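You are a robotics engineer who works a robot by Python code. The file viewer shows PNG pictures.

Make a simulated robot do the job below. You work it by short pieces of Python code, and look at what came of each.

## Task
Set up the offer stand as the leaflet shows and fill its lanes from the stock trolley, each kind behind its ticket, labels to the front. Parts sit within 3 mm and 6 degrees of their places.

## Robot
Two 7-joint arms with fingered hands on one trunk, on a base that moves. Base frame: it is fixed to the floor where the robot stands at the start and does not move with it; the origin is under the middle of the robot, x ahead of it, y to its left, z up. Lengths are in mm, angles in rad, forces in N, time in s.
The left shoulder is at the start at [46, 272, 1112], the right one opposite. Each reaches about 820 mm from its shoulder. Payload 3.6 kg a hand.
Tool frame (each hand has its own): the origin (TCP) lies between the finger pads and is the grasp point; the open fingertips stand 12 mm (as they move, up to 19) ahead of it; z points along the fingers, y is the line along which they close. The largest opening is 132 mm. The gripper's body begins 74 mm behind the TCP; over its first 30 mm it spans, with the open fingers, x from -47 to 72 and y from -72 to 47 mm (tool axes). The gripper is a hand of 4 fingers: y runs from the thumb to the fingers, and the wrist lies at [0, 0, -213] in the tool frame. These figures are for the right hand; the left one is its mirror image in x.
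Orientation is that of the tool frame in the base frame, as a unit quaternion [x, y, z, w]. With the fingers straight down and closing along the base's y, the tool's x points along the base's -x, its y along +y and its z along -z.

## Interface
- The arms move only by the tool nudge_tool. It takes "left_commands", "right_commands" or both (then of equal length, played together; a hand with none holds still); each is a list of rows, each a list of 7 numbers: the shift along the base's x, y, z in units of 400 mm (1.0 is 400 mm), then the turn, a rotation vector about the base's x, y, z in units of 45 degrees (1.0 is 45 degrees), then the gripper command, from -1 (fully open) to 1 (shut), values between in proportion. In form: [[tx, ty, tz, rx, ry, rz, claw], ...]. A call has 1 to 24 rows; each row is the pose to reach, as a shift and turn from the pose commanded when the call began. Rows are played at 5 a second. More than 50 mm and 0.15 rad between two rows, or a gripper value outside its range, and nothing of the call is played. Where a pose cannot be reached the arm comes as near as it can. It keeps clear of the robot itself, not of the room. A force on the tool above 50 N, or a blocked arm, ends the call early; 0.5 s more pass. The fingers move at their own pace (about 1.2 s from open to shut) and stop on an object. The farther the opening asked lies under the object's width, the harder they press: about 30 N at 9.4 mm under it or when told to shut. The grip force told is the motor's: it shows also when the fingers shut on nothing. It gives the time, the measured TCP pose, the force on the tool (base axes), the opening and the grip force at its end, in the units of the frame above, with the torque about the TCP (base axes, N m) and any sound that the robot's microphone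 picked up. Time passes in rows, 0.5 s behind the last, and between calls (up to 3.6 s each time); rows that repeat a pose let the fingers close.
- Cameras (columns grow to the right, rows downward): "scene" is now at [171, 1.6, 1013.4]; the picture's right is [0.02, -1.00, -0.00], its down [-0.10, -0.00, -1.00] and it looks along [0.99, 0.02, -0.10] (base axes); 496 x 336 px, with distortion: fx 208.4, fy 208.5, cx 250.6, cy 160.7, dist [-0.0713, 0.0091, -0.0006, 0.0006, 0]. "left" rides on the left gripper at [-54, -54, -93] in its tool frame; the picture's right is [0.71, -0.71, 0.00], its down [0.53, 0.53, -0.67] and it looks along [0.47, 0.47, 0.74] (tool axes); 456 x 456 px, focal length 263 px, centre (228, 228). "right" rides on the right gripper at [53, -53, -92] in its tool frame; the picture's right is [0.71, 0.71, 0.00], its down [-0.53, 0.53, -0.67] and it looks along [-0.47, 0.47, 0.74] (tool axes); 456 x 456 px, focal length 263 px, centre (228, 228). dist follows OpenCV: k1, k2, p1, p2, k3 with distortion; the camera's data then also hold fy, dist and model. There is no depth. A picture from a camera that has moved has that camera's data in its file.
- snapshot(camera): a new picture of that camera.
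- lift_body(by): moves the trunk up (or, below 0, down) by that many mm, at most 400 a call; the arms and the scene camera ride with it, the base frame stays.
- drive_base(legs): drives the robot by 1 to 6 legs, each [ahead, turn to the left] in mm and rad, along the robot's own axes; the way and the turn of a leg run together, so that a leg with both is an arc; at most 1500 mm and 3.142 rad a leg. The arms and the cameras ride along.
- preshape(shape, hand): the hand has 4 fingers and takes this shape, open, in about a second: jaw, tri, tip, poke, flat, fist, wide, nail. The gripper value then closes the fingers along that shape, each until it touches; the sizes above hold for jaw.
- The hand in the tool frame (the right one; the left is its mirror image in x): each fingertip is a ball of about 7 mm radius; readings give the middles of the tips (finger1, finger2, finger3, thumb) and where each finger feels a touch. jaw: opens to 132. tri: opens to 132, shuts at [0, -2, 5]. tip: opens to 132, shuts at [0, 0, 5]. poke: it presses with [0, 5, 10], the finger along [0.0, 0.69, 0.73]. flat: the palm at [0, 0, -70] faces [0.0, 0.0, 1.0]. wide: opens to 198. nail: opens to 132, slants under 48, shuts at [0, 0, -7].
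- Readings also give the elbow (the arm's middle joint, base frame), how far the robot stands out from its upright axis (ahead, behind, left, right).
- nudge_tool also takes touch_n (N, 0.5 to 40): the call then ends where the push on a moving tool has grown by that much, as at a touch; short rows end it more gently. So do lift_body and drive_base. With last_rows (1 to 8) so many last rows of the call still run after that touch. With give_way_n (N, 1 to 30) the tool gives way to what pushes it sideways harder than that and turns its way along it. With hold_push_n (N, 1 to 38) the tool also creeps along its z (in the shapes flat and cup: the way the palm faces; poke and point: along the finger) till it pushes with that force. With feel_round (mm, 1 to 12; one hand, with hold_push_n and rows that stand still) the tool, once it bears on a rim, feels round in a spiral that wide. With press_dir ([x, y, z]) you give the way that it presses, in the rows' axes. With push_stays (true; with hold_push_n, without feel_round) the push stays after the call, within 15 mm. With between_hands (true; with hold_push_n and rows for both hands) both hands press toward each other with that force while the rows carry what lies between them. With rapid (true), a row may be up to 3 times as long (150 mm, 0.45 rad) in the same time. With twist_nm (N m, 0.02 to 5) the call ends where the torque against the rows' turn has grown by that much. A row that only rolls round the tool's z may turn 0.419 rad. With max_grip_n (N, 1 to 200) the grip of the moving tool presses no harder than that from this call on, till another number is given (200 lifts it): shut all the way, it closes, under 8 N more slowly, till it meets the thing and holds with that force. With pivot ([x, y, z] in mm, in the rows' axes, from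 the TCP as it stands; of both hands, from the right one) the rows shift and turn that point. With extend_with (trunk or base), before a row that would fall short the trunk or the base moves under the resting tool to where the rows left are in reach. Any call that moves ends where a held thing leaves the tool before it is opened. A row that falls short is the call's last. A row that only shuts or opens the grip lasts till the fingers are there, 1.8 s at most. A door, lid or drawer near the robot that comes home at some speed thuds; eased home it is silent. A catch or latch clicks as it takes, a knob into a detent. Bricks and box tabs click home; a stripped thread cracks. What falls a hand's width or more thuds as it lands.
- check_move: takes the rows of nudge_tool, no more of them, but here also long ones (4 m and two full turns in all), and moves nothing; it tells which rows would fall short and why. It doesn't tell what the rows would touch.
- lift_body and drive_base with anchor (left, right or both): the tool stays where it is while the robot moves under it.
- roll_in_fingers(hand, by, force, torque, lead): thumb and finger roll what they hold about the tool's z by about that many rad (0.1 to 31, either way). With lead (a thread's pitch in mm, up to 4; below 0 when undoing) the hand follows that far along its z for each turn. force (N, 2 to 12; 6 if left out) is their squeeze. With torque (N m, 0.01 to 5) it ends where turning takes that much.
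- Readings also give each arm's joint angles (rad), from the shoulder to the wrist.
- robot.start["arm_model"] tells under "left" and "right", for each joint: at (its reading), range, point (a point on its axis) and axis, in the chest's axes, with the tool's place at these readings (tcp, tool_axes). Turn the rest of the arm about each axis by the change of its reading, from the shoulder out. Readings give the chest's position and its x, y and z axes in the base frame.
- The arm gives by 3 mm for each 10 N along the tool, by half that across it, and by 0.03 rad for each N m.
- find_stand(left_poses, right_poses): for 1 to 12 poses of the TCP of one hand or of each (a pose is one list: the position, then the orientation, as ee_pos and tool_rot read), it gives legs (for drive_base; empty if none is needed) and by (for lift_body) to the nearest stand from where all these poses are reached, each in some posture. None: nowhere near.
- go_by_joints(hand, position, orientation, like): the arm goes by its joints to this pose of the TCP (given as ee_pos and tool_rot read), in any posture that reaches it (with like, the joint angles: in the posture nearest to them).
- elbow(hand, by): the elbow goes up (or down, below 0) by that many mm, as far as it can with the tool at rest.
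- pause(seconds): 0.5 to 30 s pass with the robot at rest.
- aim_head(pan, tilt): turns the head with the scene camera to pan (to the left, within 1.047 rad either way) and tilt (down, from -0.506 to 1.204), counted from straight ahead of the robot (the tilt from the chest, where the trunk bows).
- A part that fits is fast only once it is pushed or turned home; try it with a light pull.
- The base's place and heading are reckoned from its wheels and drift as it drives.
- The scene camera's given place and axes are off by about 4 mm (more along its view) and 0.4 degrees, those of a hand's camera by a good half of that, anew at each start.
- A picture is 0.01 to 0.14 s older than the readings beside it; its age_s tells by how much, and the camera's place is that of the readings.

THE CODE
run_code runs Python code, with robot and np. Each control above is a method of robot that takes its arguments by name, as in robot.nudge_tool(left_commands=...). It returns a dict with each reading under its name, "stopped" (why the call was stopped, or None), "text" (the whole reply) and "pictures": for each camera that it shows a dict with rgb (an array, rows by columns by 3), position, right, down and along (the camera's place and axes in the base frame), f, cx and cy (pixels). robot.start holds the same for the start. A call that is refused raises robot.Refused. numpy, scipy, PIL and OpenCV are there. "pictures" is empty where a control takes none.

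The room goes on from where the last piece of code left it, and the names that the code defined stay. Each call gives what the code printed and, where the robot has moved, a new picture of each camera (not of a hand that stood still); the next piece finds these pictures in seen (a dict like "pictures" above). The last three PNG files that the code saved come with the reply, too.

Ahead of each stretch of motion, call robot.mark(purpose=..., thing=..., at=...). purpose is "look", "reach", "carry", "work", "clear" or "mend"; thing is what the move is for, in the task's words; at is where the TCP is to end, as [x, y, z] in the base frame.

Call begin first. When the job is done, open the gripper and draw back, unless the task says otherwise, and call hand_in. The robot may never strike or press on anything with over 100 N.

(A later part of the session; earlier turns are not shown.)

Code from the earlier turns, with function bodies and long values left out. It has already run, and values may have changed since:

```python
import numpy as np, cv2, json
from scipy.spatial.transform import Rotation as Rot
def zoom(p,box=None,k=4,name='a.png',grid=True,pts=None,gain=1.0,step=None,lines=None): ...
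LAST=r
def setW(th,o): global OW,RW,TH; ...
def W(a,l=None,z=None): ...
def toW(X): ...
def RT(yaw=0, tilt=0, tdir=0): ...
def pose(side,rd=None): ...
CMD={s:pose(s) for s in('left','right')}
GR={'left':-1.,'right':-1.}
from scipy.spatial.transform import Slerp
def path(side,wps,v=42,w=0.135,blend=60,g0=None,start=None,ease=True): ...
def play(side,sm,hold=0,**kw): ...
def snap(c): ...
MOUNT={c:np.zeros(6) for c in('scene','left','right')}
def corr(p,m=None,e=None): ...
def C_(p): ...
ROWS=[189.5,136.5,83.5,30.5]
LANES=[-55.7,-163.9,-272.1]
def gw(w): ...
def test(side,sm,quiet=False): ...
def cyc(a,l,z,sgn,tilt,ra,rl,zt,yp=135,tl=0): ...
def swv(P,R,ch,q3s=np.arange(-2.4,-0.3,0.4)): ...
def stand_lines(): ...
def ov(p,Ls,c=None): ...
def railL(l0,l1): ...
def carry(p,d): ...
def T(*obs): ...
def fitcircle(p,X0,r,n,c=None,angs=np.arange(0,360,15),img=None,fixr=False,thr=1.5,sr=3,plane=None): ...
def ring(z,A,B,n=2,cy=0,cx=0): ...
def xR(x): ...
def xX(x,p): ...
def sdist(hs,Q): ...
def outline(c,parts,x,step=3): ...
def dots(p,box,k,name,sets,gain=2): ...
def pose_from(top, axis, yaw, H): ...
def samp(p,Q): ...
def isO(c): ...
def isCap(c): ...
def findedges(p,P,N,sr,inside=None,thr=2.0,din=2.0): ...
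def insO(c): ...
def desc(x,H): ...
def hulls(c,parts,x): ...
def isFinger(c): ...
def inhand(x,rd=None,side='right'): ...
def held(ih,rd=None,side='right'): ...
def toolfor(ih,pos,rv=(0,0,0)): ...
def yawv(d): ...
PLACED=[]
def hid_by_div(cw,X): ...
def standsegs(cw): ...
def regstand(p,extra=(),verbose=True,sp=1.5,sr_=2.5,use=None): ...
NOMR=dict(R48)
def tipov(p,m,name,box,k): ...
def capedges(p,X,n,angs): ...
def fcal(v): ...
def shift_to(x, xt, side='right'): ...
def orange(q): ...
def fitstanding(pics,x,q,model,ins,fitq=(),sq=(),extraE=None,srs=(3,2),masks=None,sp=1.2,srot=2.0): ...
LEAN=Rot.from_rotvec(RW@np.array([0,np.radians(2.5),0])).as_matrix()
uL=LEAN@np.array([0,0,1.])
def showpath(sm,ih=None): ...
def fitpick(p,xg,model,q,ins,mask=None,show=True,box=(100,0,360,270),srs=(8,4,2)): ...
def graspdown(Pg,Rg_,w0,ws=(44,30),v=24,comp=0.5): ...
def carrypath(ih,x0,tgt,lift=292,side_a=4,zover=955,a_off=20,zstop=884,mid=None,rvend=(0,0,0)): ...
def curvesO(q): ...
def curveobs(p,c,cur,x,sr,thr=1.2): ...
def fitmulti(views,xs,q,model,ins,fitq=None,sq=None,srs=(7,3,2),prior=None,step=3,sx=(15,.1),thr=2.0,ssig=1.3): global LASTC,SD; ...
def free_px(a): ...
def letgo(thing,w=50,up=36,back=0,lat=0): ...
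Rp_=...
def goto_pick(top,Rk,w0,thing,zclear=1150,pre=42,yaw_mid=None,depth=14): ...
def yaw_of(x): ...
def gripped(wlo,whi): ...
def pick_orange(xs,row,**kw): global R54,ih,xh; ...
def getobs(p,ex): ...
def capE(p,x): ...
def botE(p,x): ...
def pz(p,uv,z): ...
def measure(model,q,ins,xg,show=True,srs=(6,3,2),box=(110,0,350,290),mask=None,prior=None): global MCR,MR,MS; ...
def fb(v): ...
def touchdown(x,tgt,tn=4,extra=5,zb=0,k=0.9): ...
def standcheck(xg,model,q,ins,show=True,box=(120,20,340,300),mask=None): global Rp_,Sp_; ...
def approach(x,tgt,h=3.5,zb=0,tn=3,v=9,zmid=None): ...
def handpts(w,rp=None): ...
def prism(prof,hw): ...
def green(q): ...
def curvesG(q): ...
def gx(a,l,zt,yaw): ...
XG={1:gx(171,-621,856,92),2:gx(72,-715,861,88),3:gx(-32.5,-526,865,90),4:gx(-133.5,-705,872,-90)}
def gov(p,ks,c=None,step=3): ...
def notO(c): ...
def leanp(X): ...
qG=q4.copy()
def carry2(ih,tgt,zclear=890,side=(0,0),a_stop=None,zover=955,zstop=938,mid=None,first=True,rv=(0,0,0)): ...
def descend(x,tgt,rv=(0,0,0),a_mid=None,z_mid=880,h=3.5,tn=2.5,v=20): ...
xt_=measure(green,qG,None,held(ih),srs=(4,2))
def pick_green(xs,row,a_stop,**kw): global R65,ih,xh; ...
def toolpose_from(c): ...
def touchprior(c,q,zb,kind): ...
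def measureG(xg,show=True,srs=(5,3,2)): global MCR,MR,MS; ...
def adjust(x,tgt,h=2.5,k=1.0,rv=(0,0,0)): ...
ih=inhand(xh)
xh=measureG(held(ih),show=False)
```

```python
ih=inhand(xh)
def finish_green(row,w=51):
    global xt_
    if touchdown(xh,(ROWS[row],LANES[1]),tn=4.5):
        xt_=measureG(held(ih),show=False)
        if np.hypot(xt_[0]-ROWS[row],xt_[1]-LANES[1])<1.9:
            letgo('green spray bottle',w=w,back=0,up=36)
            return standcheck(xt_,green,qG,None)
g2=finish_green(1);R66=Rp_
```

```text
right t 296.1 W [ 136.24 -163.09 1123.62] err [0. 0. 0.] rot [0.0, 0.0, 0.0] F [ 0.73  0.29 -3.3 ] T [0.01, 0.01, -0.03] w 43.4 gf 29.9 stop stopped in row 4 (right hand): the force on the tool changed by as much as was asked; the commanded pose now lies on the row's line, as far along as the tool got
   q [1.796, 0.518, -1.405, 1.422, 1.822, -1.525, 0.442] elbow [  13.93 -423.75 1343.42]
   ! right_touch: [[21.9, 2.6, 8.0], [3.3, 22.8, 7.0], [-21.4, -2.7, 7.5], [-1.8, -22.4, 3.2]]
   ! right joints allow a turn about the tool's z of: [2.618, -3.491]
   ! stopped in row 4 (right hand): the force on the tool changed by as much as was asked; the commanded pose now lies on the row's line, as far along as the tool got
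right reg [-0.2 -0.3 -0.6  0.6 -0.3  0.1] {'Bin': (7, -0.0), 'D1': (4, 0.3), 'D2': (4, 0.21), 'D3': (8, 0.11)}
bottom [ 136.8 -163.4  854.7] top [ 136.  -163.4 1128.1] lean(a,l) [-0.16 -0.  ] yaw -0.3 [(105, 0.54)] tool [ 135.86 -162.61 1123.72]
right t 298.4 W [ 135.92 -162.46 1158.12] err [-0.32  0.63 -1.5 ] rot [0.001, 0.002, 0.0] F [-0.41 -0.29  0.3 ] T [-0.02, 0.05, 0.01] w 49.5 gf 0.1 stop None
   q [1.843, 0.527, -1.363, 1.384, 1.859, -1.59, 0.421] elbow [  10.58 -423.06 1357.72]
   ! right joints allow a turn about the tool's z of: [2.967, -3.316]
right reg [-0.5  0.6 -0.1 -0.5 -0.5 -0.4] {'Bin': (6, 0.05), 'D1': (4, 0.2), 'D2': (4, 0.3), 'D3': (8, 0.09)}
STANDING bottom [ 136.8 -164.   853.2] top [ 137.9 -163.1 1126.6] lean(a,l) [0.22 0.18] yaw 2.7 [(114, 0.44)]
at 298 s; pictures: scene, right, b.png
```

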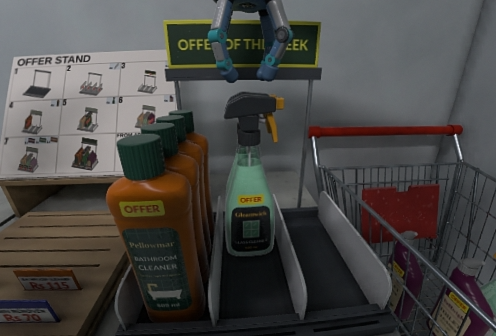

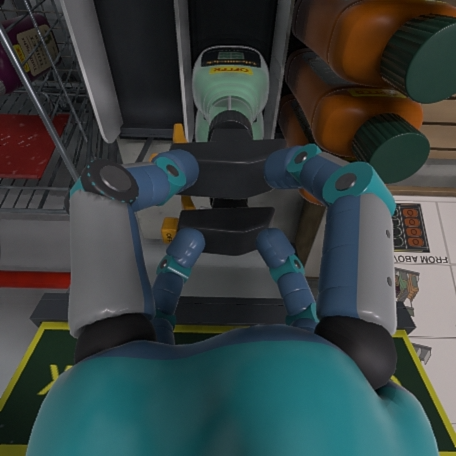

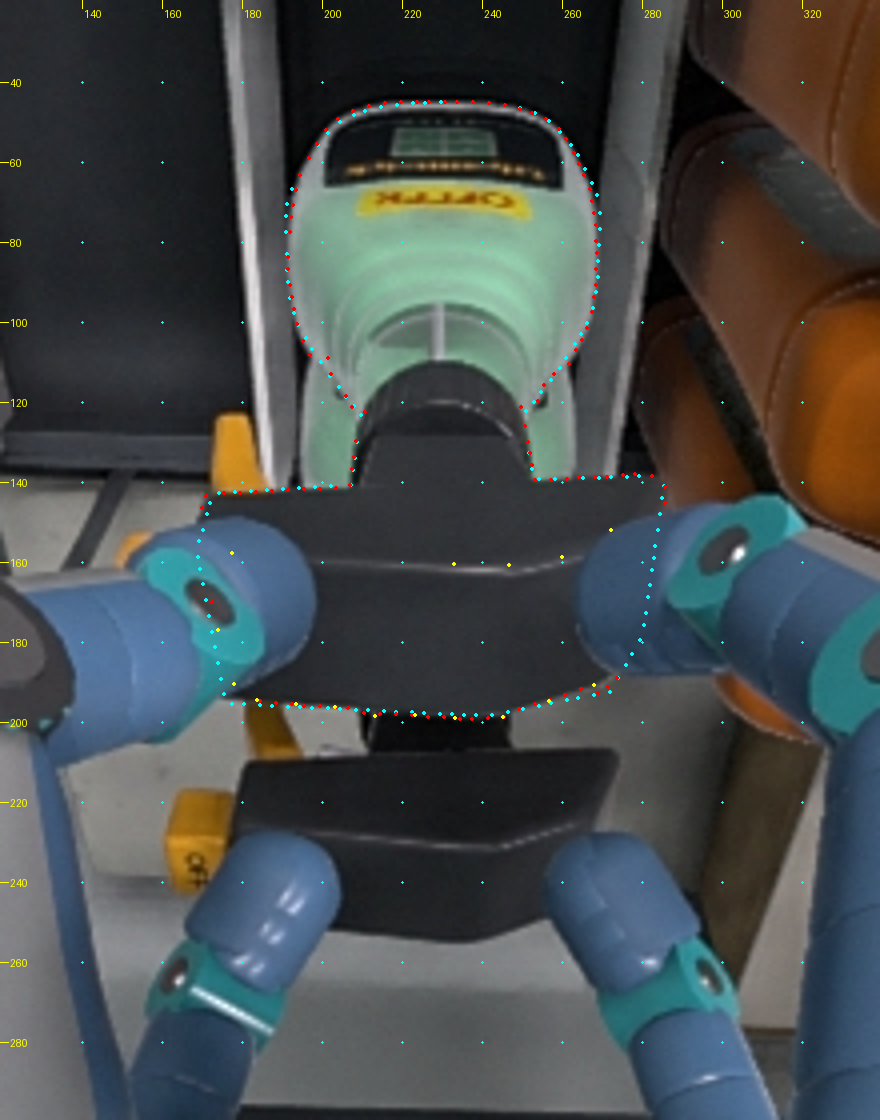

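```python
PLACED.append((green(qG),g2.copy()))
xs=XG[2];top=xX(xs,[0,0,qG[0]]);Rk=LEAN@RT(45+yaw_of(xs))
if goto_pick(top,Rk,64,'green spray bottle',zclear=1165,pre=36,depth=12):
    R67=snap('right');xs=fitpick(R67,xs,green,qG,None,srs=(5,3,2))
```

```text
[(136, -182, 1164), (134, -219, 1169), (130, -264, 1162), (125, -308, 1153), (120, -352, 1144), (115, -397, 1135), (110, -441, 1126), (105, -485, 1115), (100, -528, 1102), (95, -570, 1085), (90, -610, 1064), (85, -649, 1042), (80, -686, 1017), (76, -707, 984), (74, -713, 949), (72, -713, 913), (72, -713, 895)]
17 rows: every row is in reach
right t 302.9 W [  73.07 -713.25  895.42] err [1.52 0.   0.35] rot [-0.003, 0.001, 0.003] F [-0.79  0.79  0.  ] T [-0.01, 0.01, -0.03] w 64.3 gf 0.1 stop None
   q [0.951, 1.477, -1.436, 1.389, 1.747, -1.086, -2.244] elbow [-172.25 -704.85 1248.42]
   ! right joints allow a turn about the tool's z of: [5.236, -0.698]
bottom [  53.6 -710.2  590.8] top [  68.4 -714.7  863.8] lean(a,l) [ 3.1  -0.95] yaw 82.2 [(76, 0.67)] [0.3 0.3 0.5 0.2 0.1 0.4]
at 303 s; pictures: scene, right, a.png
```

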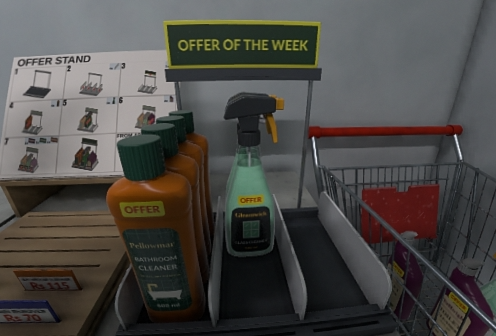

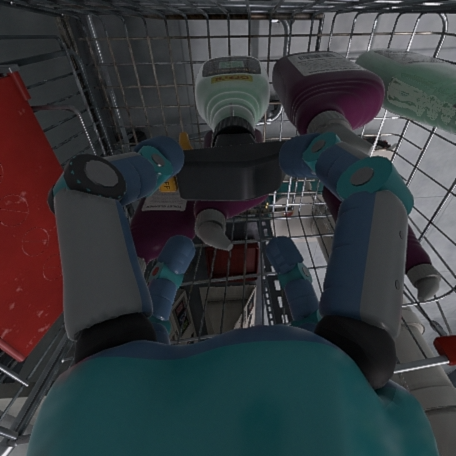

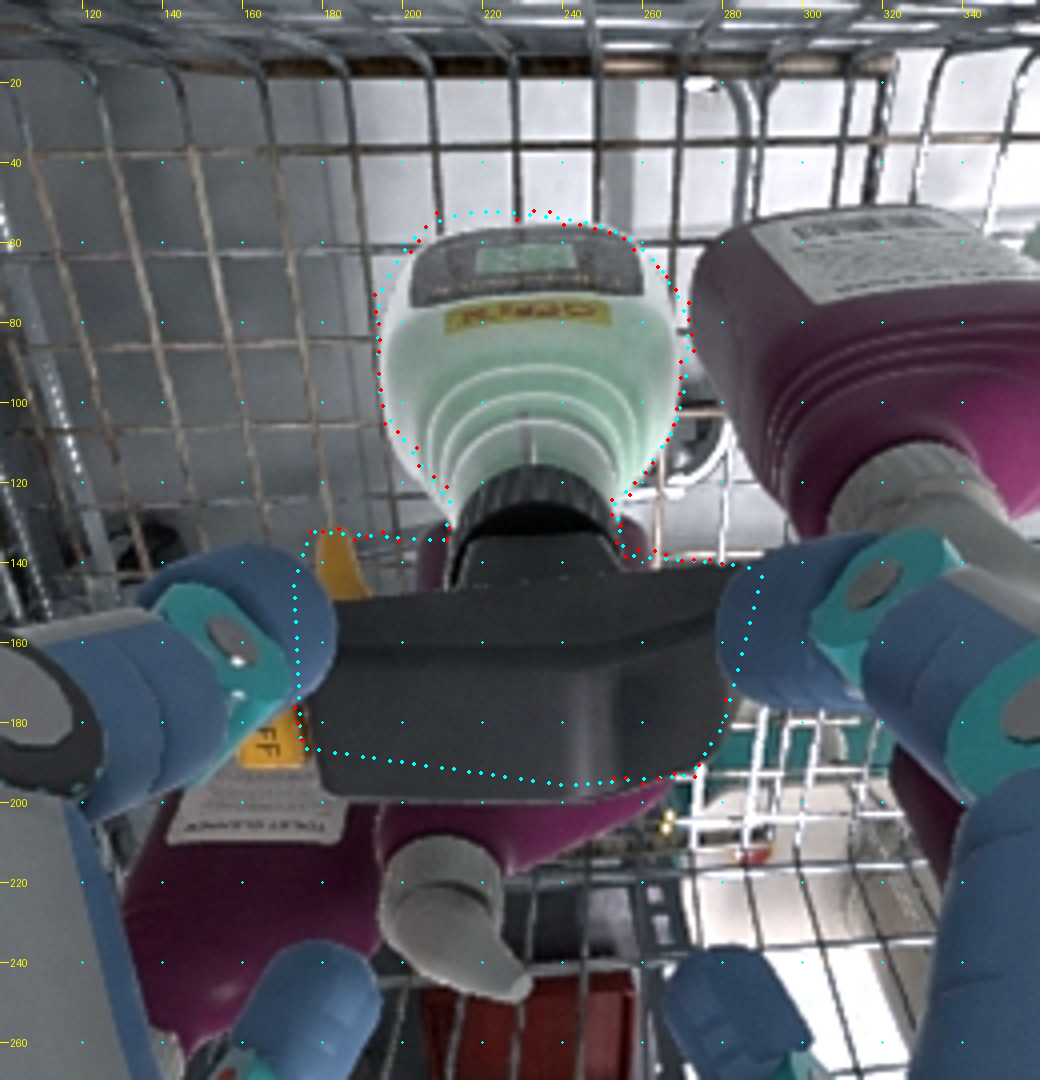

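```python
import inspect
xs=fitpick(R67,pose_from((69,-713,859.5),(0.044,0,1),91,qG[0]),green,qG,None,srs=(4,3,2))
print(toW(pose('right')[0]))
print(XG)
zoom(R67,(0,0,456,456),2,'b.png') if False else None
```

```text
bottom [  53.  -708.7  586.5] top [  71.2 -712.6  859.3] lean(a,l) [ 3.8  -0.82] yaw 92.8 [(78, 0.67)] [0.3 0.3 0.5 0.1 0.2 0.5]
[  73.07 -713.25  895.42]
{1: array([ 158.29, -621.13,  584.46,    0.04,    0.03,    1.6 ]), 2: array([  56.13, -714.68,  586.06,    0.03,    0.04,    1.53]), 3: array([ -44.14, -525.94,  589.73,    0.03,    0.04,    1.58]), 4: array([-144.92, -704.11,  598.76,   -0.03,    0.03,   -1.61])}
at 303 s; pictures: a.png
```

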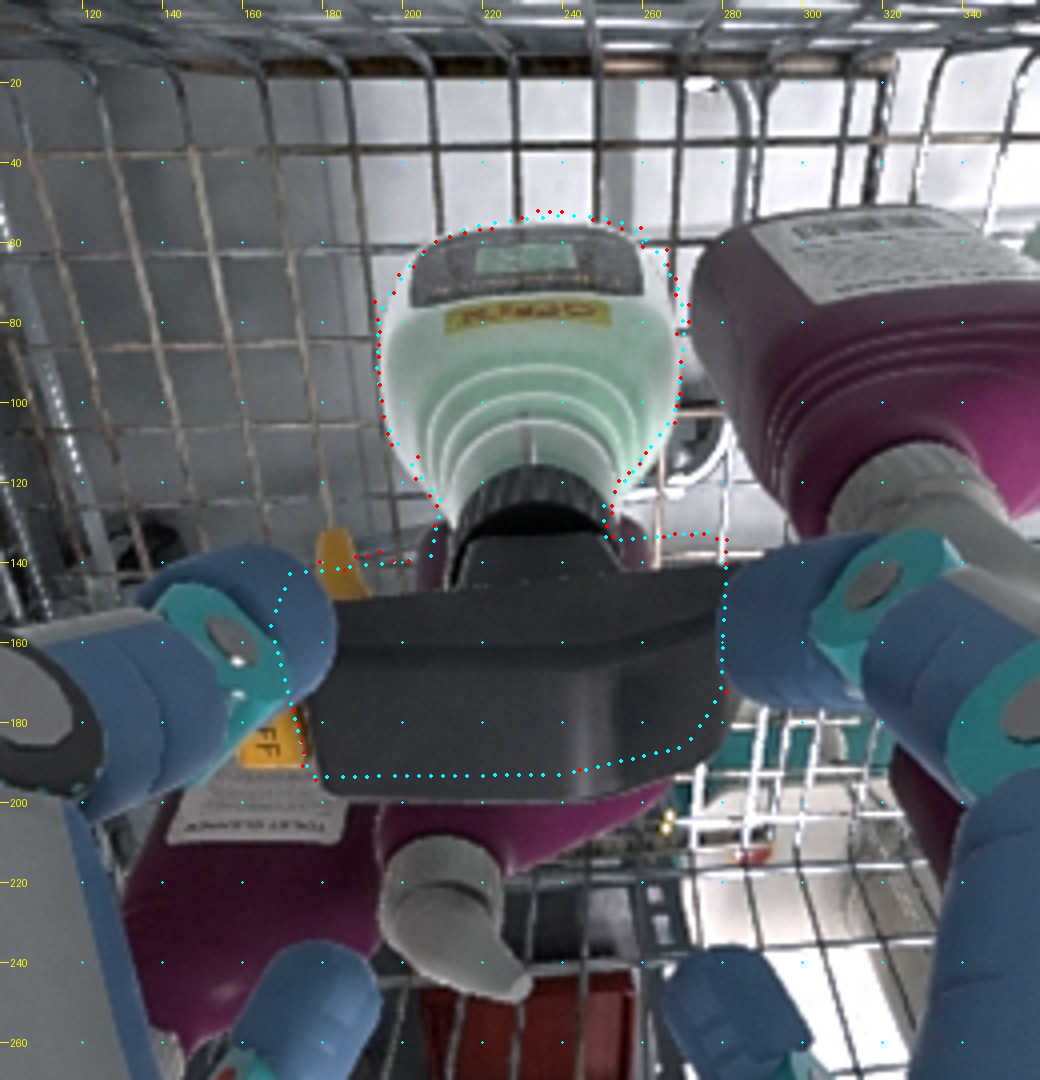

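```python
xs=fitpick(R67,pose_from((69.5,-710,859.5),(0.044,0,1),92,qG[0]),green,qG,None,srs=(4,3,2))
```

```text
bottom [  53.9 -707.   587.7] top [  69.2 -708.3  860.7] lean(a,l) [ 3.21 -0.26] yaw 93.4 [(112, 0.46)] [0.2 0.2 0.4 0.1 0.1 0.4]
at 303 s; pictures: a.png
```

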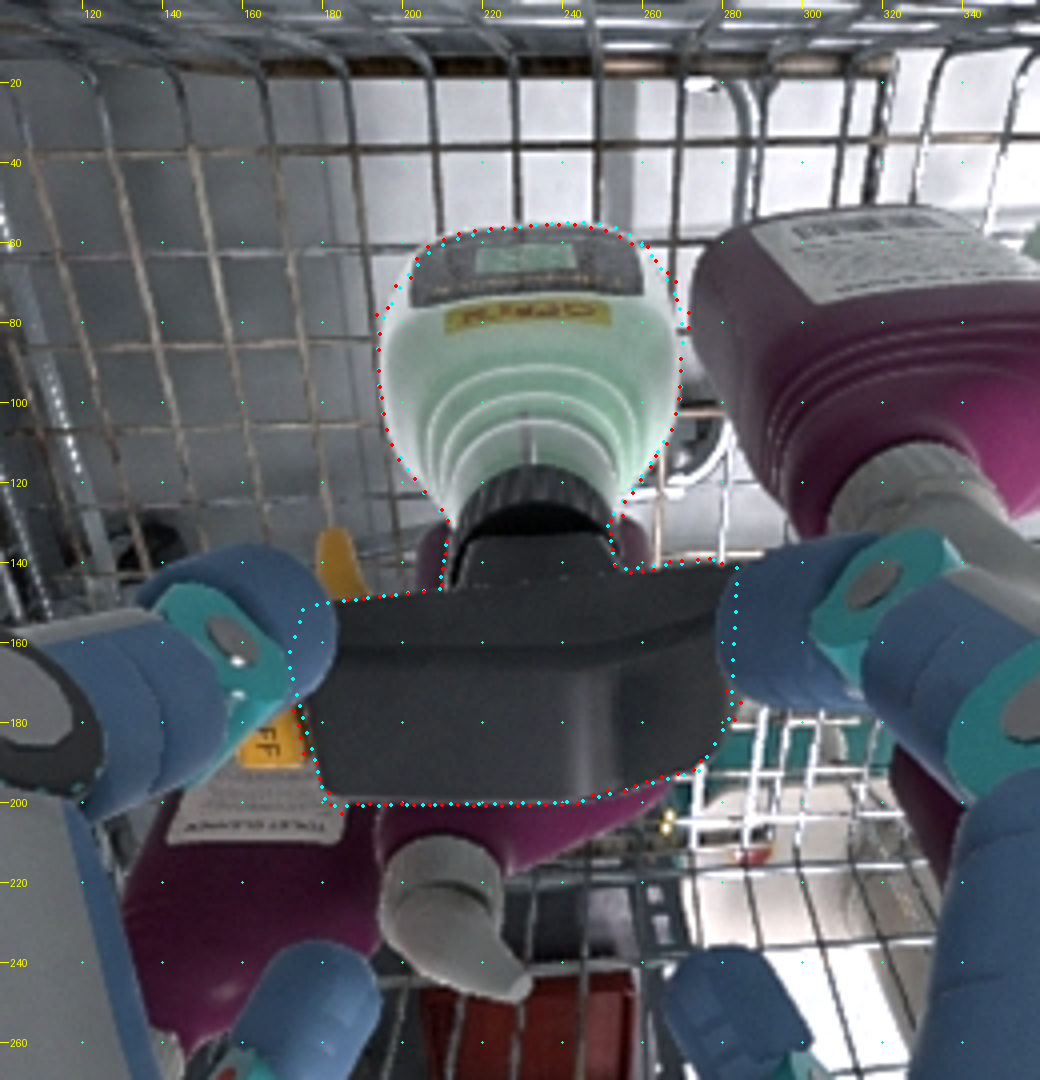

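```python
def pick_green(xs,row,a_stop,depth=12.0,**kw):
    global ih,xh,R65
    top=xX(xs,[0,0,qG[0]]);Rk=LEAN@RT(45+yaw_of(xs))
    graspdown(top-depth*uL,Rk,64,ws=(48,34))
    R65=snap('right');xx,_,Es,rs=fitmulti([(R65,C_(R65),0,None)],[xs],qG,green,None,srs=(6,3,2));print(desc(xx[0],qG[0]),rs);ih=inhand(xx[0]);print(ih[0])
    if not gripped(38,50): print('grip?');return
    sm=carry2(ih,(ROWS[row],LANES[1]),a_stop=a_stop,**kw);showpath(sm,ih);t=test('right',sm)
    if t.startswith('every'):
        robot.mark(purpose="carry",thing="green spray bottle",at=W(ROWS[row],LANES[1],1114).tolist())
        play('right',sm,hold=1)
        xh=measureG(held(ih),srs=(10,5,3,2))
pick_green(xs,2,67,side=(10,0))
```

```text
right t 306.3 W [  70.37 -707.72  847.42] err [ 2.42  0.53 -1.29] rot [-0.003, 0.005, 0.006] F [0.66 1.04 0.1 ] T [-0.01, 0.06, -0.03] w 45.6 gf 30.0 stop None
   q [0.88, 1.389, -1.442, 1.328, 1.716, -1.012, -2.339] elbow [-163.85 -697.   1222.62]
   ! right_touch: [[23.2, 3.0, 6.2], [2.9, 22.0, 6.2], [-21.6, -2.8, 3.6], [-1.9, -21.6, 3.3]]
   ! right joints allow a turn about the tool's z of: [5.411, -0.524]
[[25.5, -0.3, 3.5], [-0.5, 24.0, 3.6], [-23.9, 0.0, 1.7], [0.1, -25.0, 3.3]]
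bottom [  54.5 -708.1  588.3] top [  68.2 -709.1  861.4] lean(a,l) [ 2.86 -0.21] yaw 92.9 [(114, 0.45)]
[  1.78   2.6  259.55]
[(54, -708, 594), (56, -708, 611), (62, -708, 638), (67, -708, 666), (69, -708, 705), (70, -708, 744), (72, -708, 782), (74, -708, 821), (75, -708, 860), (76, -698, 893), (75, -670, 907), (75, -641, 920), (74, -612, 933), (74, -582, 942), (72, -546, 947), (71, -509, 948), (71, -472, 948), (70, -435, 949), (70, -398, 949), (69, -360, 949), (69, -323, 950), (68, -286, 950), (68, -249, 951), (67, -213, 950), (67, -192, 946), (67, -173, 941), (67, -164, 938)]
27 rows: every row is in reach
right t 313.6 W [  69.3  -167.35 1196.02] err [ 1.1  -0.52 -1.53] rot [-0.001, 0.002, 0.005] F [-0.32  0.95 -5.8 ] T [0.03, 0.01, 0.03] w 44.6 gf 30.4 stop None
   q [1.943, 0.628, -1.349, 1.616, 2.007, -1.585, 0.588] elbow [  -8.48 -443.71 1396.72]
   ! right_touch: [[23.1, 3.1, 7.4], [3.4, 21.9, 6.1], [-21.3, -1.7, 3.6], [-2.2, -21.7, 3.2]]
   ! right joints allow a turn about the tool's z of: [2.967, -3.665]
right reg [-0.5 -0.4 -0.7  0.8 -0.9  0.1] {'D1': (3, 0.2), 'D2': (3, 0.2), 'D3': (12, 0.1), 'Fin': (19, 0.01)}
bottom [  67.7 -177.7  935.8] top [  67.7 -161.4 1208.7] lean(a,l) [0.01 3.41] yaw 1.5 [(111, 0.4)] tool [  68.01 -166.01 1196.61]
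at 314 s; pictures: scene, right, a.png
```

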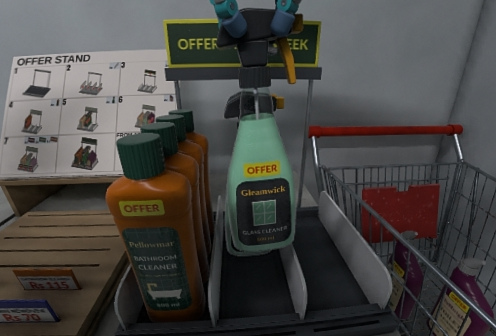

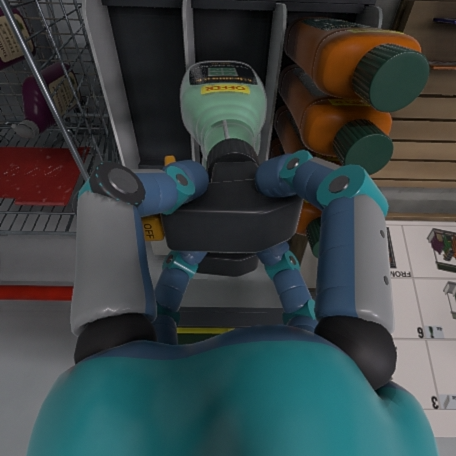

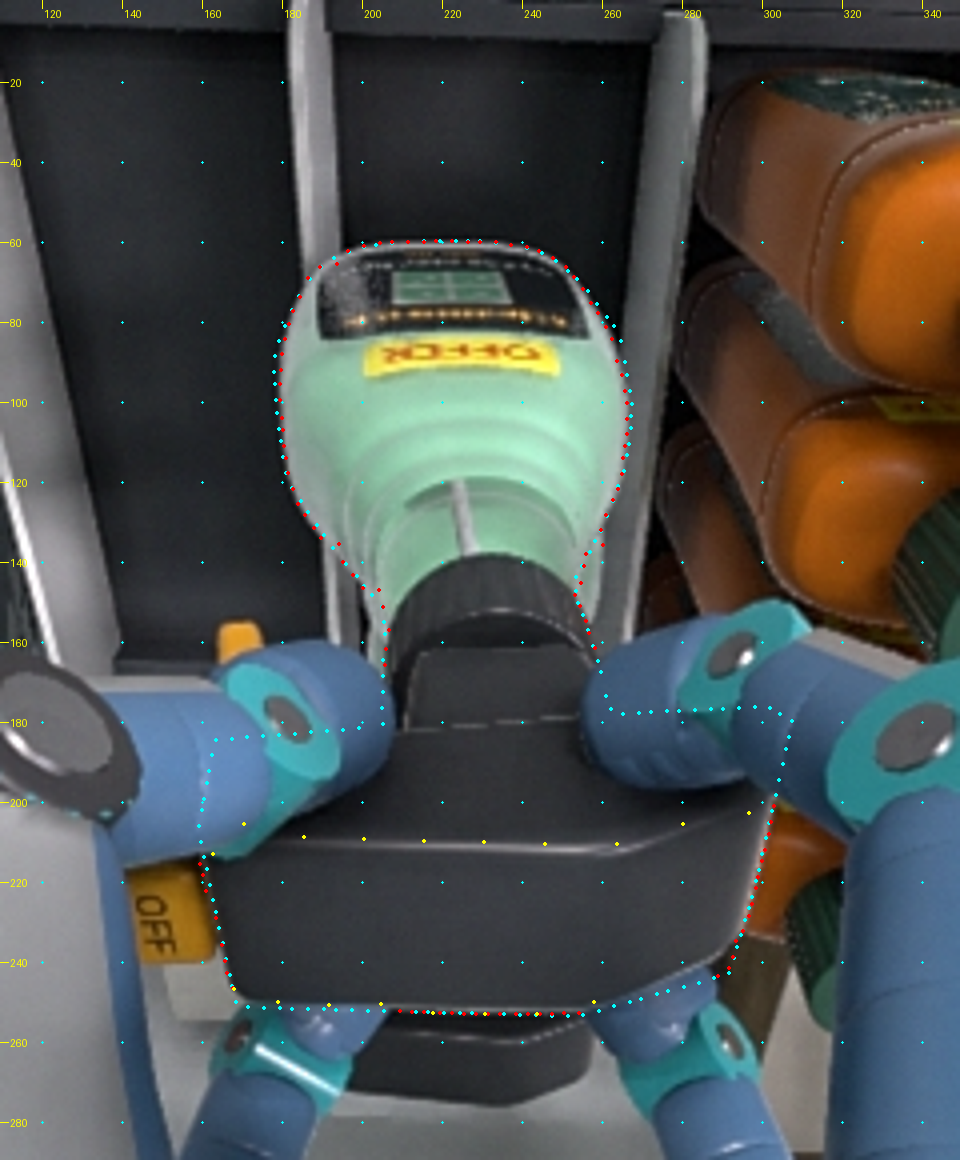

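```python
descend(xh,(ROWS[2],LANES[1]),a_mid=ROWS[2]-7)
xh=measureG(held(inhand(xh)) if False else np.array([ROWS[2],LANES[1],857,0,0,0]),srs=(8,5,3,2))
```

```text
right t 315.7 W [  76.57 -167.02 1142.92] err [-0.3   1.56  0.99] rot [-0.004, 0.0, 0.002] F [ 0.54  0.03 -6.7 ] T [-0.03, 0.02, 0.01] w 44.8 gf 30.2 stop None
   q [1.838, 0.646, -1.391, 1.695, 1.915, -1.449, 0.628] elbow [   1.73 -459.63 1368.62]
   ! right_touch: [[23.2, 2.6, 7.3], [3.6, 21.9, 7.3], [-20.2, -2.1, 3.0], [-2.0, -22.0, 2.7]]
   ! right joints allow a turn about the tool's z of: [2.967, -3.665]
right t 317.4 W [  85.27 -167.48 1117.92] err [ 1.4   1.1  -1.01] rot [-0.004, 0.0, 0.002] F [ 0.16 -0.16 -6.4 ] T [-0.01, -0.01, -0.01] w 44.3 gf 30.2 stop None
   q [1.796, 0.627, -1.415, 1.681, 1.873, -1.419, 0.616] elbow [   8.24 -461.58 1351.82]
   ! right_touch: [[23.2, 3.0, 7.4], [3.2, 22.2, 7.3], [-21.2, -2.0, 2.5], [-1.7, -21.7, 3.7]]
   ! right joints allow a turn about the tool's z of: [2.967, -3.665]
right reg [-0.2  0.4 -0.4 -0.1 -0.3 -0.1] {'D1': (3, 0.5), 'D2': (4, 0.2), 'D3': (10, 0.1)}
bottom [  84.4 -166.2  857.4] top [  83.  -164.5 1130.8] lean(a,l) [-0.3   0.37] yaw 0.2 [(108, 0.39)] tool [  83.43 -168.47 1118.32]
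at 317 s; pictures: scene, right, a.png
```

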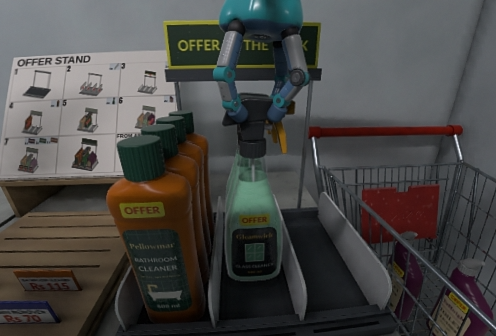

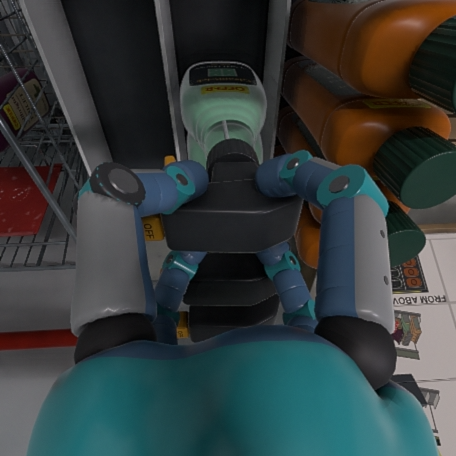

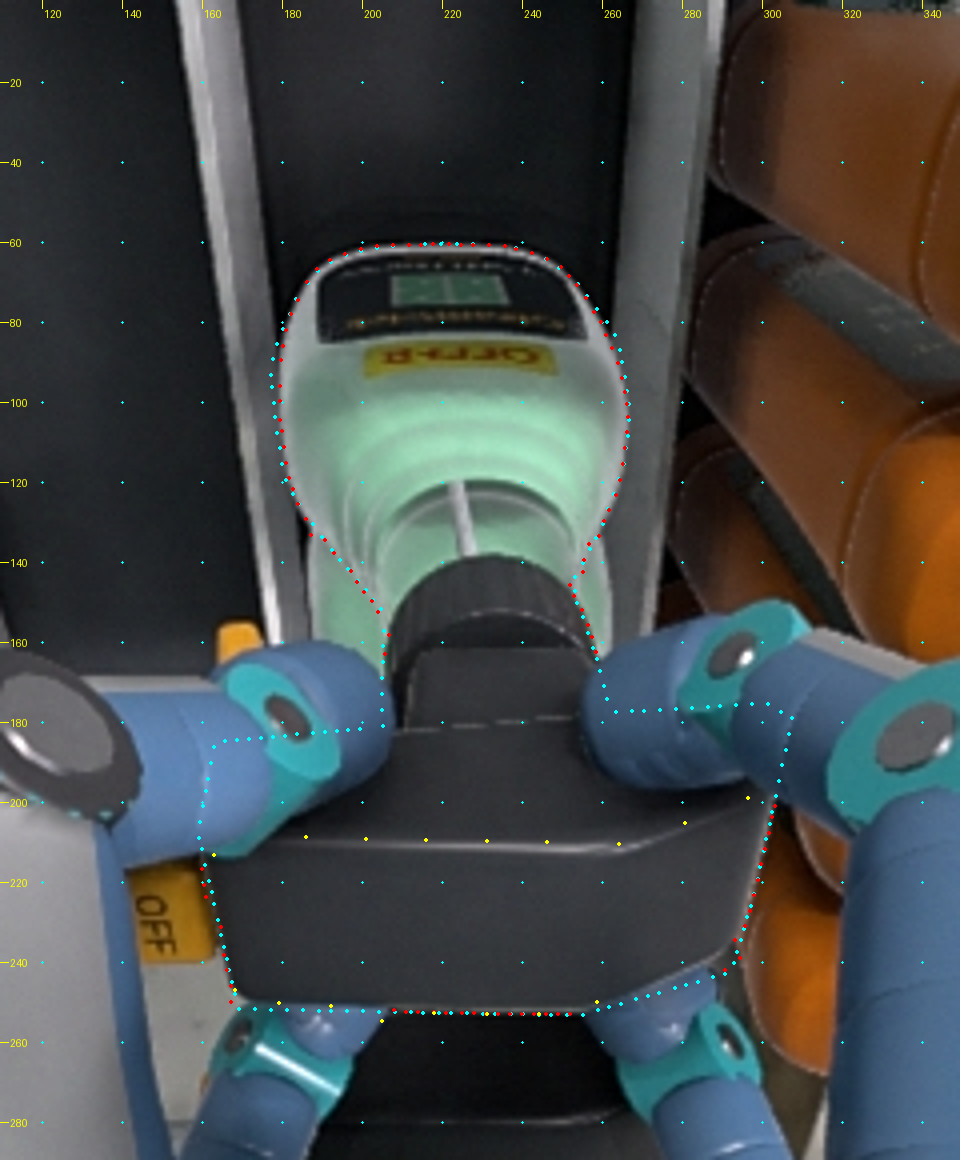

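```python
ih=inhand(xh)
r=finish_green(2);print(r)
```

```text
right t 319.0 W [  83.43 -165.71 1114.32] err [0. 0. 0.] rot [0.0, 0.0, 0.0] F [ 0.67 -1.17 -3.  ] T [-0.01, 0.03, 0.0] w 44.3 gf 30.3 stop stopped in row 5 (right hand): the force on the tool changed by as much as was asked; the commanded pose now lies on the row's line, as far along as the tool got
   q [1.792, 0.62, -1.415, 1.681, 1.866, -1.415, 0.621] elbow [   8.71 -457.31 1352.82]
   ! right_touch: [[23.4, 3.4, 7.0], [2.9, 22.2, 7.5], [-20.7, -1.4, 2.6], [-2.5, -22.3, 2.8]]
   ! right joints allow a turn about the tool's z of: [2.967, -3.665]
   ! stopped in row 5 (right hand): the force on the tool changed by as much as was asked; the commanded pose now lies on the row's line, as far along as the tool got
right reg [ 0.3  0.1 -0.1 -0.   0.2  0.2] {'D1': (3, 0.3), 'D2': (4, 0.2), 'D3': (10, -0.0)}
bottom [  83.6 -163.6  855. ] top [  82.6 -162.8 1128.4] lean(a,l) [-0.22  0.18] yaw -0.2 [(108, 0.38)] tool [  82.81 -166.76 1116.12]
right t 321.1 W [  82.61 -165.97 1150.72] err [-0.82 -0.25  0.4 ] rot [-0.001, -0.002, -0.0] F [ 0.13  0.38 -0.1 ] T [0.03, 0.0, 0.01] w 50.3 gf 0.0 stop None
   q [1.836, 0.634, -1.372, 1.651, 1.916, -1.478, 0.606] elbow [   1.97 -456.66 1369.32]
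   ! right joints allow a turn about the tool's z of: [2.967, -3.665]
right reg [ 0.1  0.2 -0.3 -0.1  0.   0.1] {'D1': (3, 0.5), 'D2': (4, 0.2), 'D3': (11, -0.0)}
STANDING bottom [  82.9 -163.2  853.9] top [  83.4 -163.4 1127.3] lean(a,l) [ 0.1  -0.05] yaw 0.0 [(110, 0.47)]
[  82.91 -163.16  853.5     0.      0.      0.  ]
at 321 s; pictures: scene, right, b.png
```

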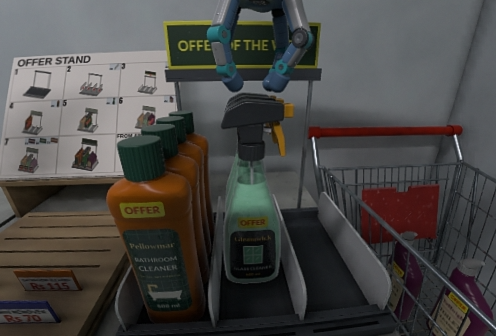

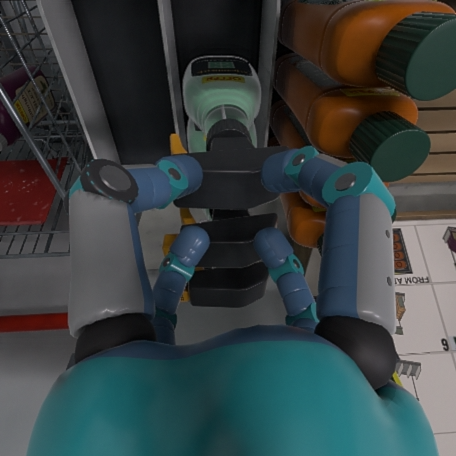

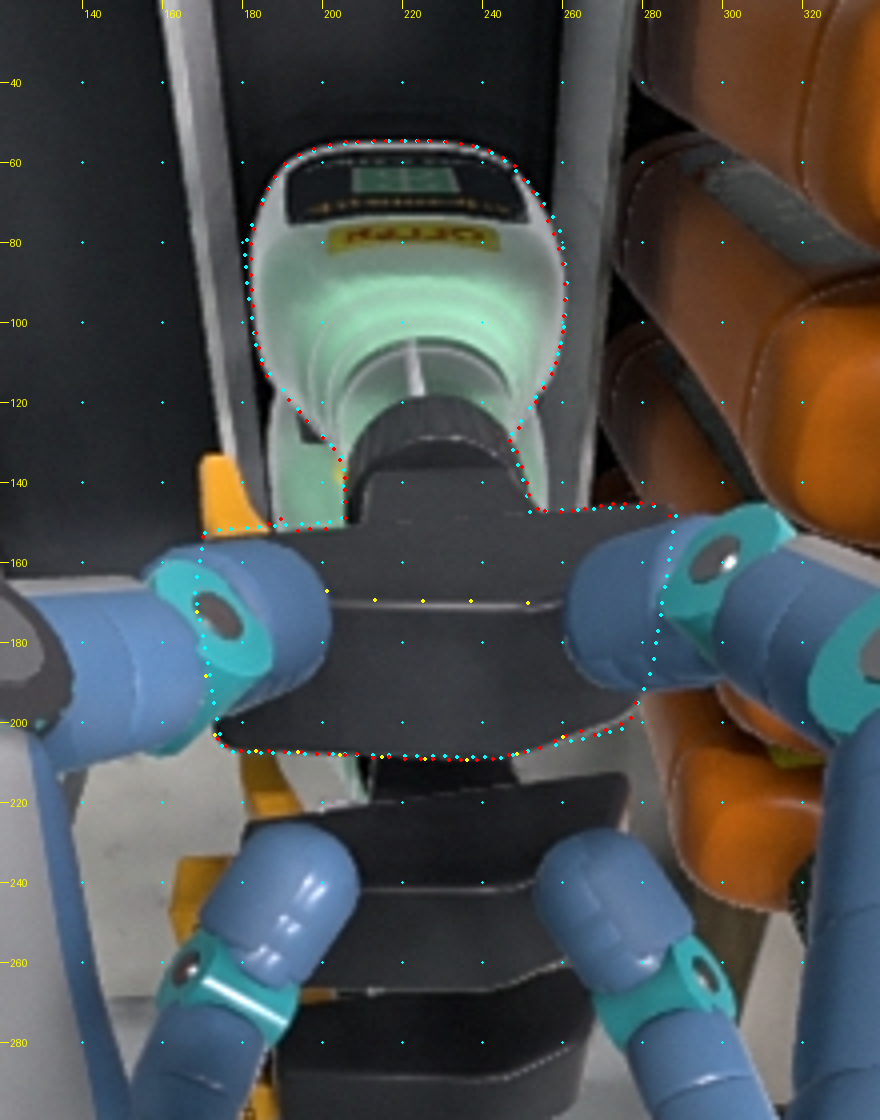

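```python
print(len(PLACED),[ (type(e),len(e)) for e in PLACED][-1], PLACED[-1][-1] if isinstance(PLACED[-1],tuple) else PLACED[-1])
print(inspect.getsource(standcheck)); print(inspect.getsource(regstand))
top=xX(XG[4],[0,0,qG[0]]);print(toW(top),yaw_of(XG[4]))
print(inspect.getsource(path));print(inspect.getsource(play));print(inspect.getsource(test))
```

```text
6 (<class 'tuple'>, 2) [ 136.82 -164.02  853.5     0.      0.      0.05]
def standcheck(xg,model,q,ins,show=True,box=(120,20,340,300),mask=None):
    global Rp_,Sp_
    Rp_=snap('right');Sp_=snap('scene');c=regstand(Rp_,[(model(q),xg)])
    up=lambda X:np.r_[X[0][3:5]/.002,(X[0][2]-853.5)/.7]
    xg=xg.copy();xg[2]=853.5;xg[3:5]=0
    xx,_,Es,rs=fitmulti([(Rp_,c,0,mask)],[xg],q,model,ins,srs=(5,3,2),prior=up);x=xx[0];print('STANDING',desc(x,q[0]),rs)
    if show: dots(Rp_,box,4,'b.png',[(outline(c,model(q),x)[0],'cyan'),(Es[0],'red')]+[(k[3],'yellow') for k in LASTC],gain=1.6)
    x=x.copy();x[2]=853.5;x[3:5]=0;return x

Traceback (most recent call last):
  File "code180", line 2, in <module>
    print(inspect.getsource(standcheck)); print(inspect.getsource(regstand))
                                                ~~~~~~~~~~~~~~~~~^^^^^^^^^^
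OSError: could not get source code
at 321 s; pictures: none, as the robot has not moved
```

```python
print(type(PLACED[-1][0]),len(PLACED[-1][0]))
PLACED.append((green(qG),r));print(len(PLACED))
top=xX(XG[4],[0,0,qG[0]]);print(toW(top),yaw_of(XG[4]))
Rk=LEAN@RT(45+yaw_of(XG[4]))
P0,R0=CMD['right'];p0=toW(P0);sl=Slerp([0,1],Rot.from_matrix([R0,Rk]));w0=64
Ppre=top+36*uL
wps=[(W(p0[0]-5,p0[1]-55,1165),sl(.08).as_matrix(),gw(w0)),(W(20,-440,1090),sl(.65).as_matrix(),gw(w0)),(Ppre+100*uL+RW@[25,10,0],Rk,gw(w0)),(Ppre,Rk,gw(w0))]
sm=path('right',wps,v=[40,48,48,38],blend=[30,90,60]);showpath(sm);t=test('right',sm)
```

```text
<class 'list'> 10
7
[-134.11 -704.87  871.95] -92.42440452853334
[(82, -185, 1155), (77, -223, 1161), (69, -255, 1153), (61, -287, 1142), (52, -319, 1131), (44, -351, 1120), (35, -383, 1109), (25, -415, 1099), (12, -448, 1088), (-5, -491, 1074), (-24, -532, 1060), (-44, -573, 1047), (-64, -614, 1034), (-84, -655, 1020), (-103, -687, 994), (-117, -699, 962), (-127, -703, 926), (-133, -705, 908)]
18 rows: every row is in reach
at 321 s; pictures: scene
```

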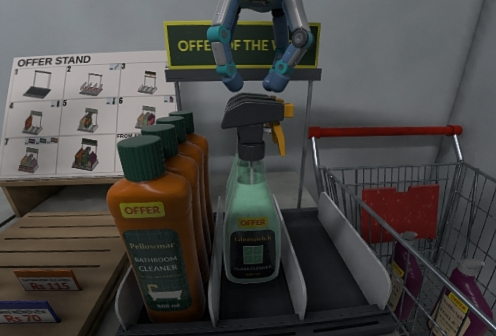

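```python
robot.mark(purpose="reach",thing="green spray bottle",at=(top-12*uL).tolist())
play('right',sm,hold=1)
R68=snap('right')
xs=fitpick(R68,XG[4],green,qG,None)
zoom(R68,None,2,'b.png',gain=1.5)
```

```text
right t 325.7 W [-133.13 -704.12  909.82] err [-0.59  0.75  1.9 ] rot [0.001, 0.001, 0.003] F [-0.54 -0.67  0.1 ] T [-0.01, 0.01, -0.01] w 64.6 gf 0.0 stop None
   q [1.192, 2.018, -2.03, 2.054, 1.573, -0.756, 1.009] elbow [-312.89 -712.5  1339.82]
   ! right joints allow a turn about the tool's z of: [1.92, -4.014]
bottom [-142.3 -711.4  602.5] top [-134.3 -707.3  875.8] lean(a,l) [1.68 0.85] yaw -92.5 [(107, 0.43)] [0.2 0.2 0.4 0.1 0.1 0.4]
at 326 s; pictures: scene, right, a.png, b.png
```

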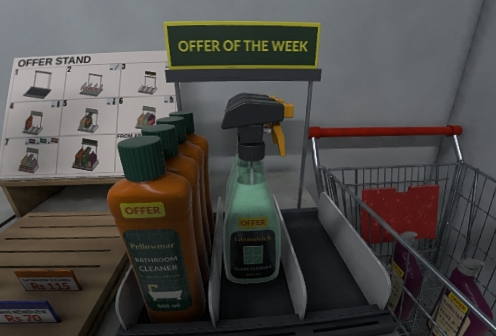

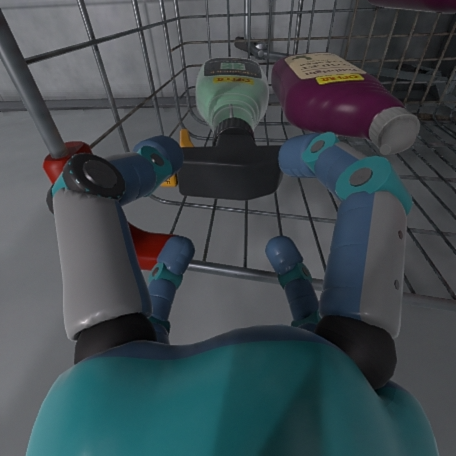

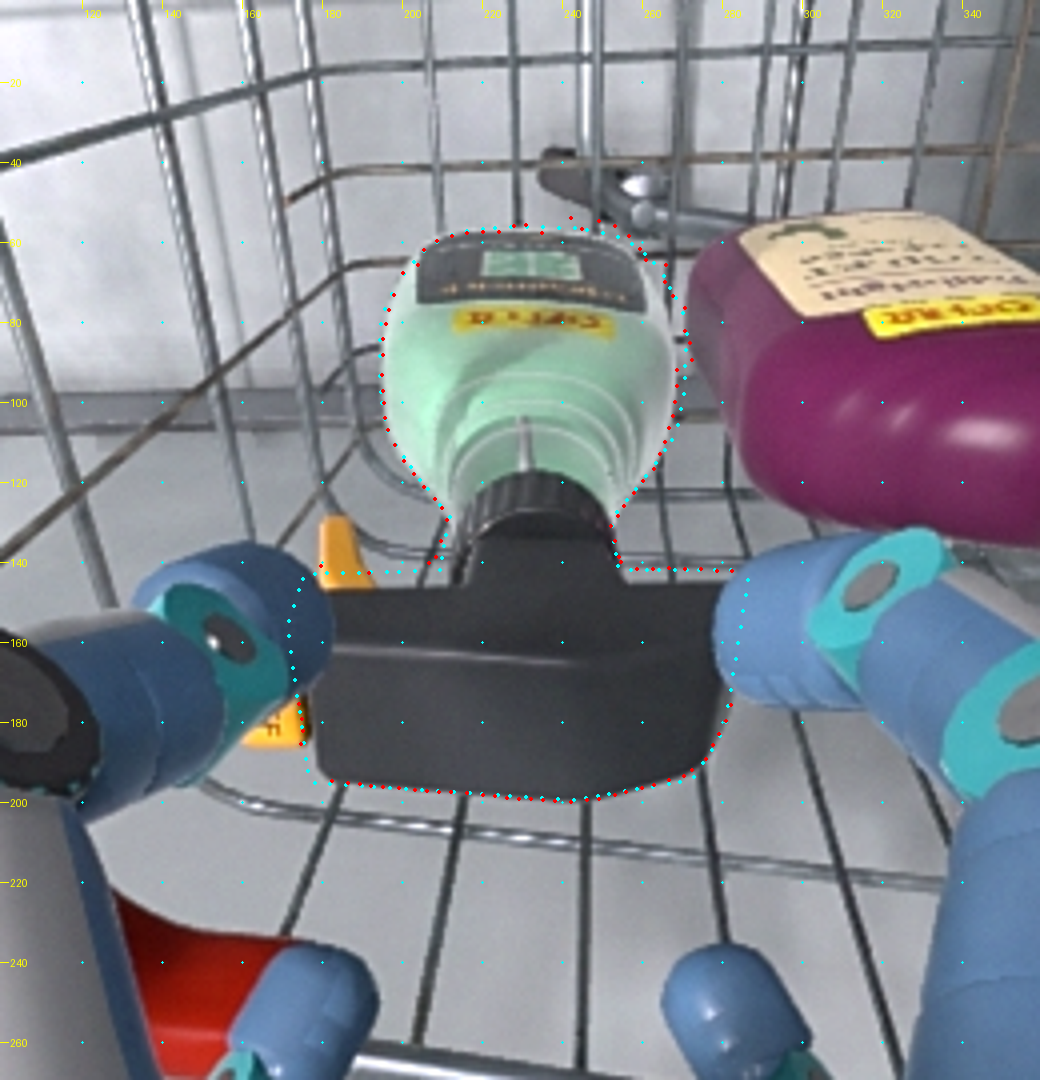

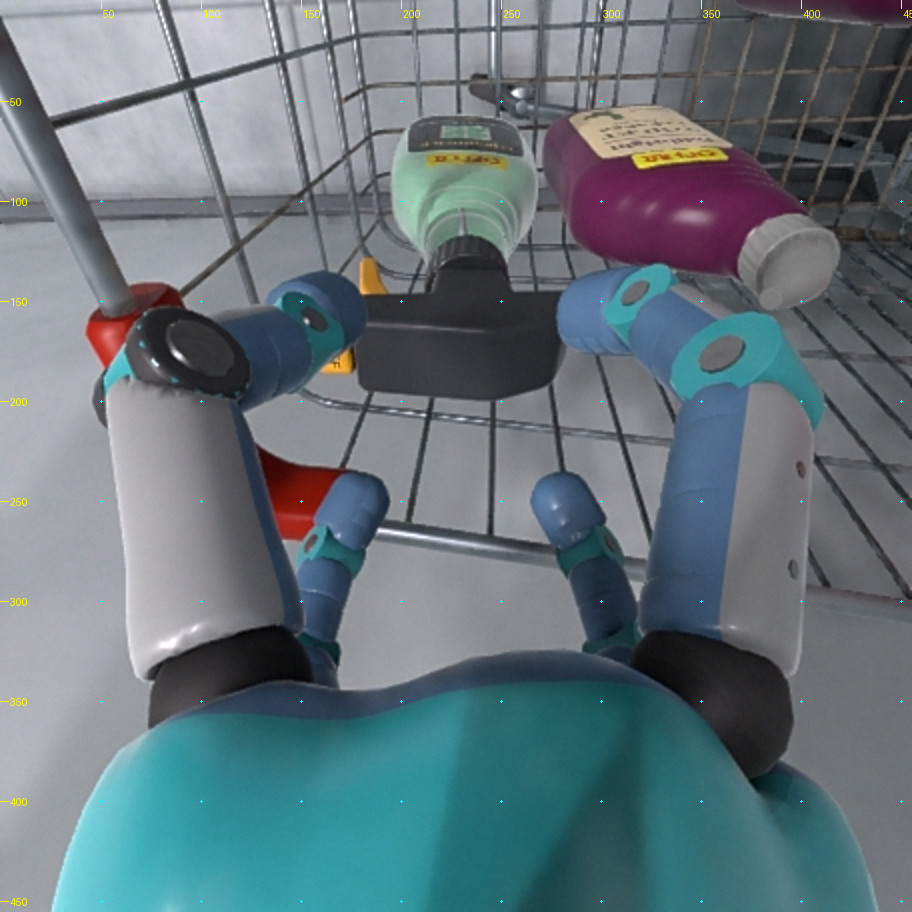

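```python
xs=fitpick(R68,pose_from((-134,-706,871),(0.044,0,1),-92,qG[0]),green,qG,None,srs=(3,2,2))
```

```text
bottom [-144.6 -708.6  597.5] top [-134.  -707.2  870.7] lean(a,l) [2.22 0.31] yaw -92.5 [(69, 0.68)] [0.3 0.3 0.8 0.2 0.1 0.5]
at 326 s; pictures: a.png
```

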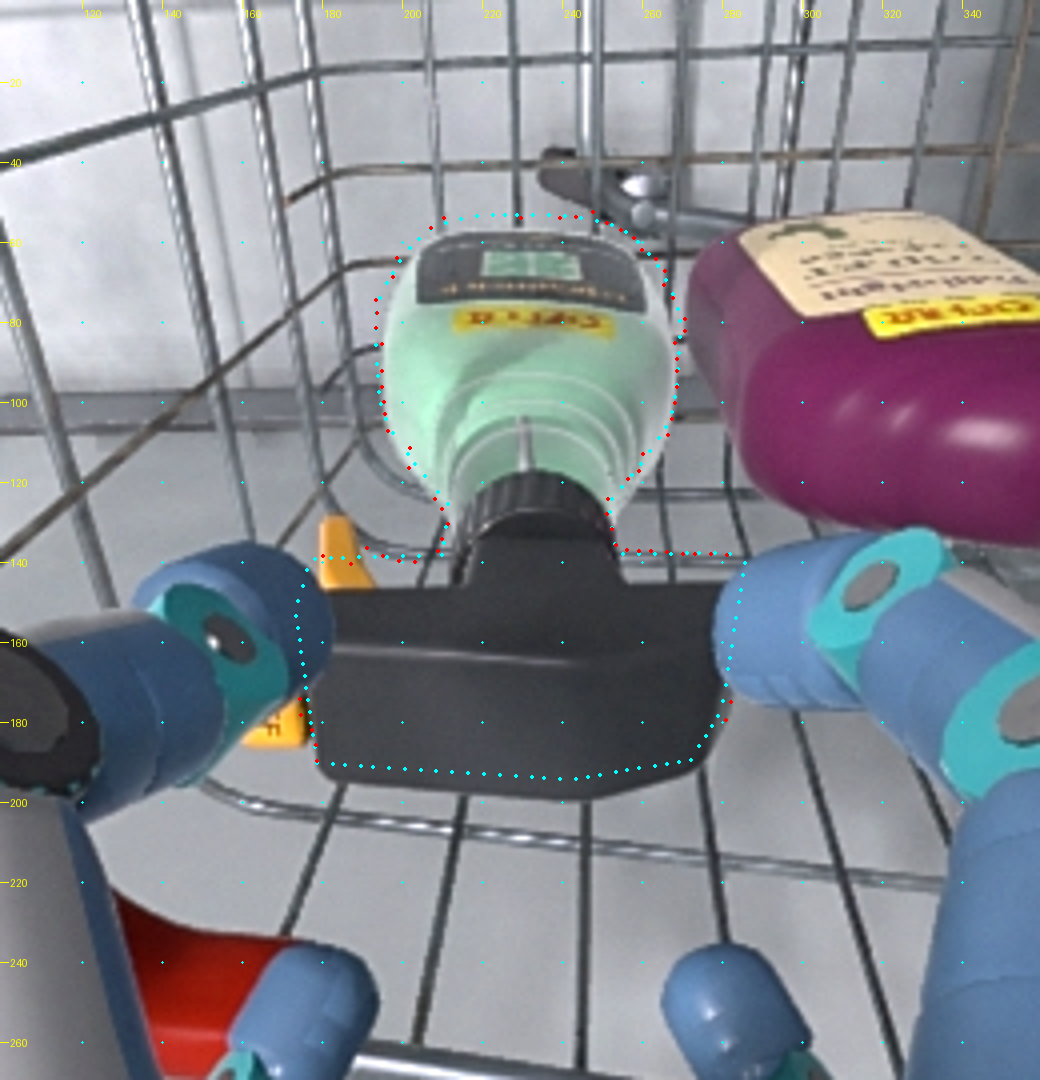

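```python
xs=fitpick(R68,pose_from((-134,-710.5,872.5),(0.044,0,1),-92,qG[0]),green,qG,None,srs=(3,2,2))
```

```text
bottom [-145.  -714.2  593.8] top [-132.8 -713.9  867. ] lean(a,l) [2.55 0.07] yaw -92.7 [(114, 0.35)] [0.2 0.2 0.4 0.1 0.1 0.4]
at 326 s; pictures: a.png
```

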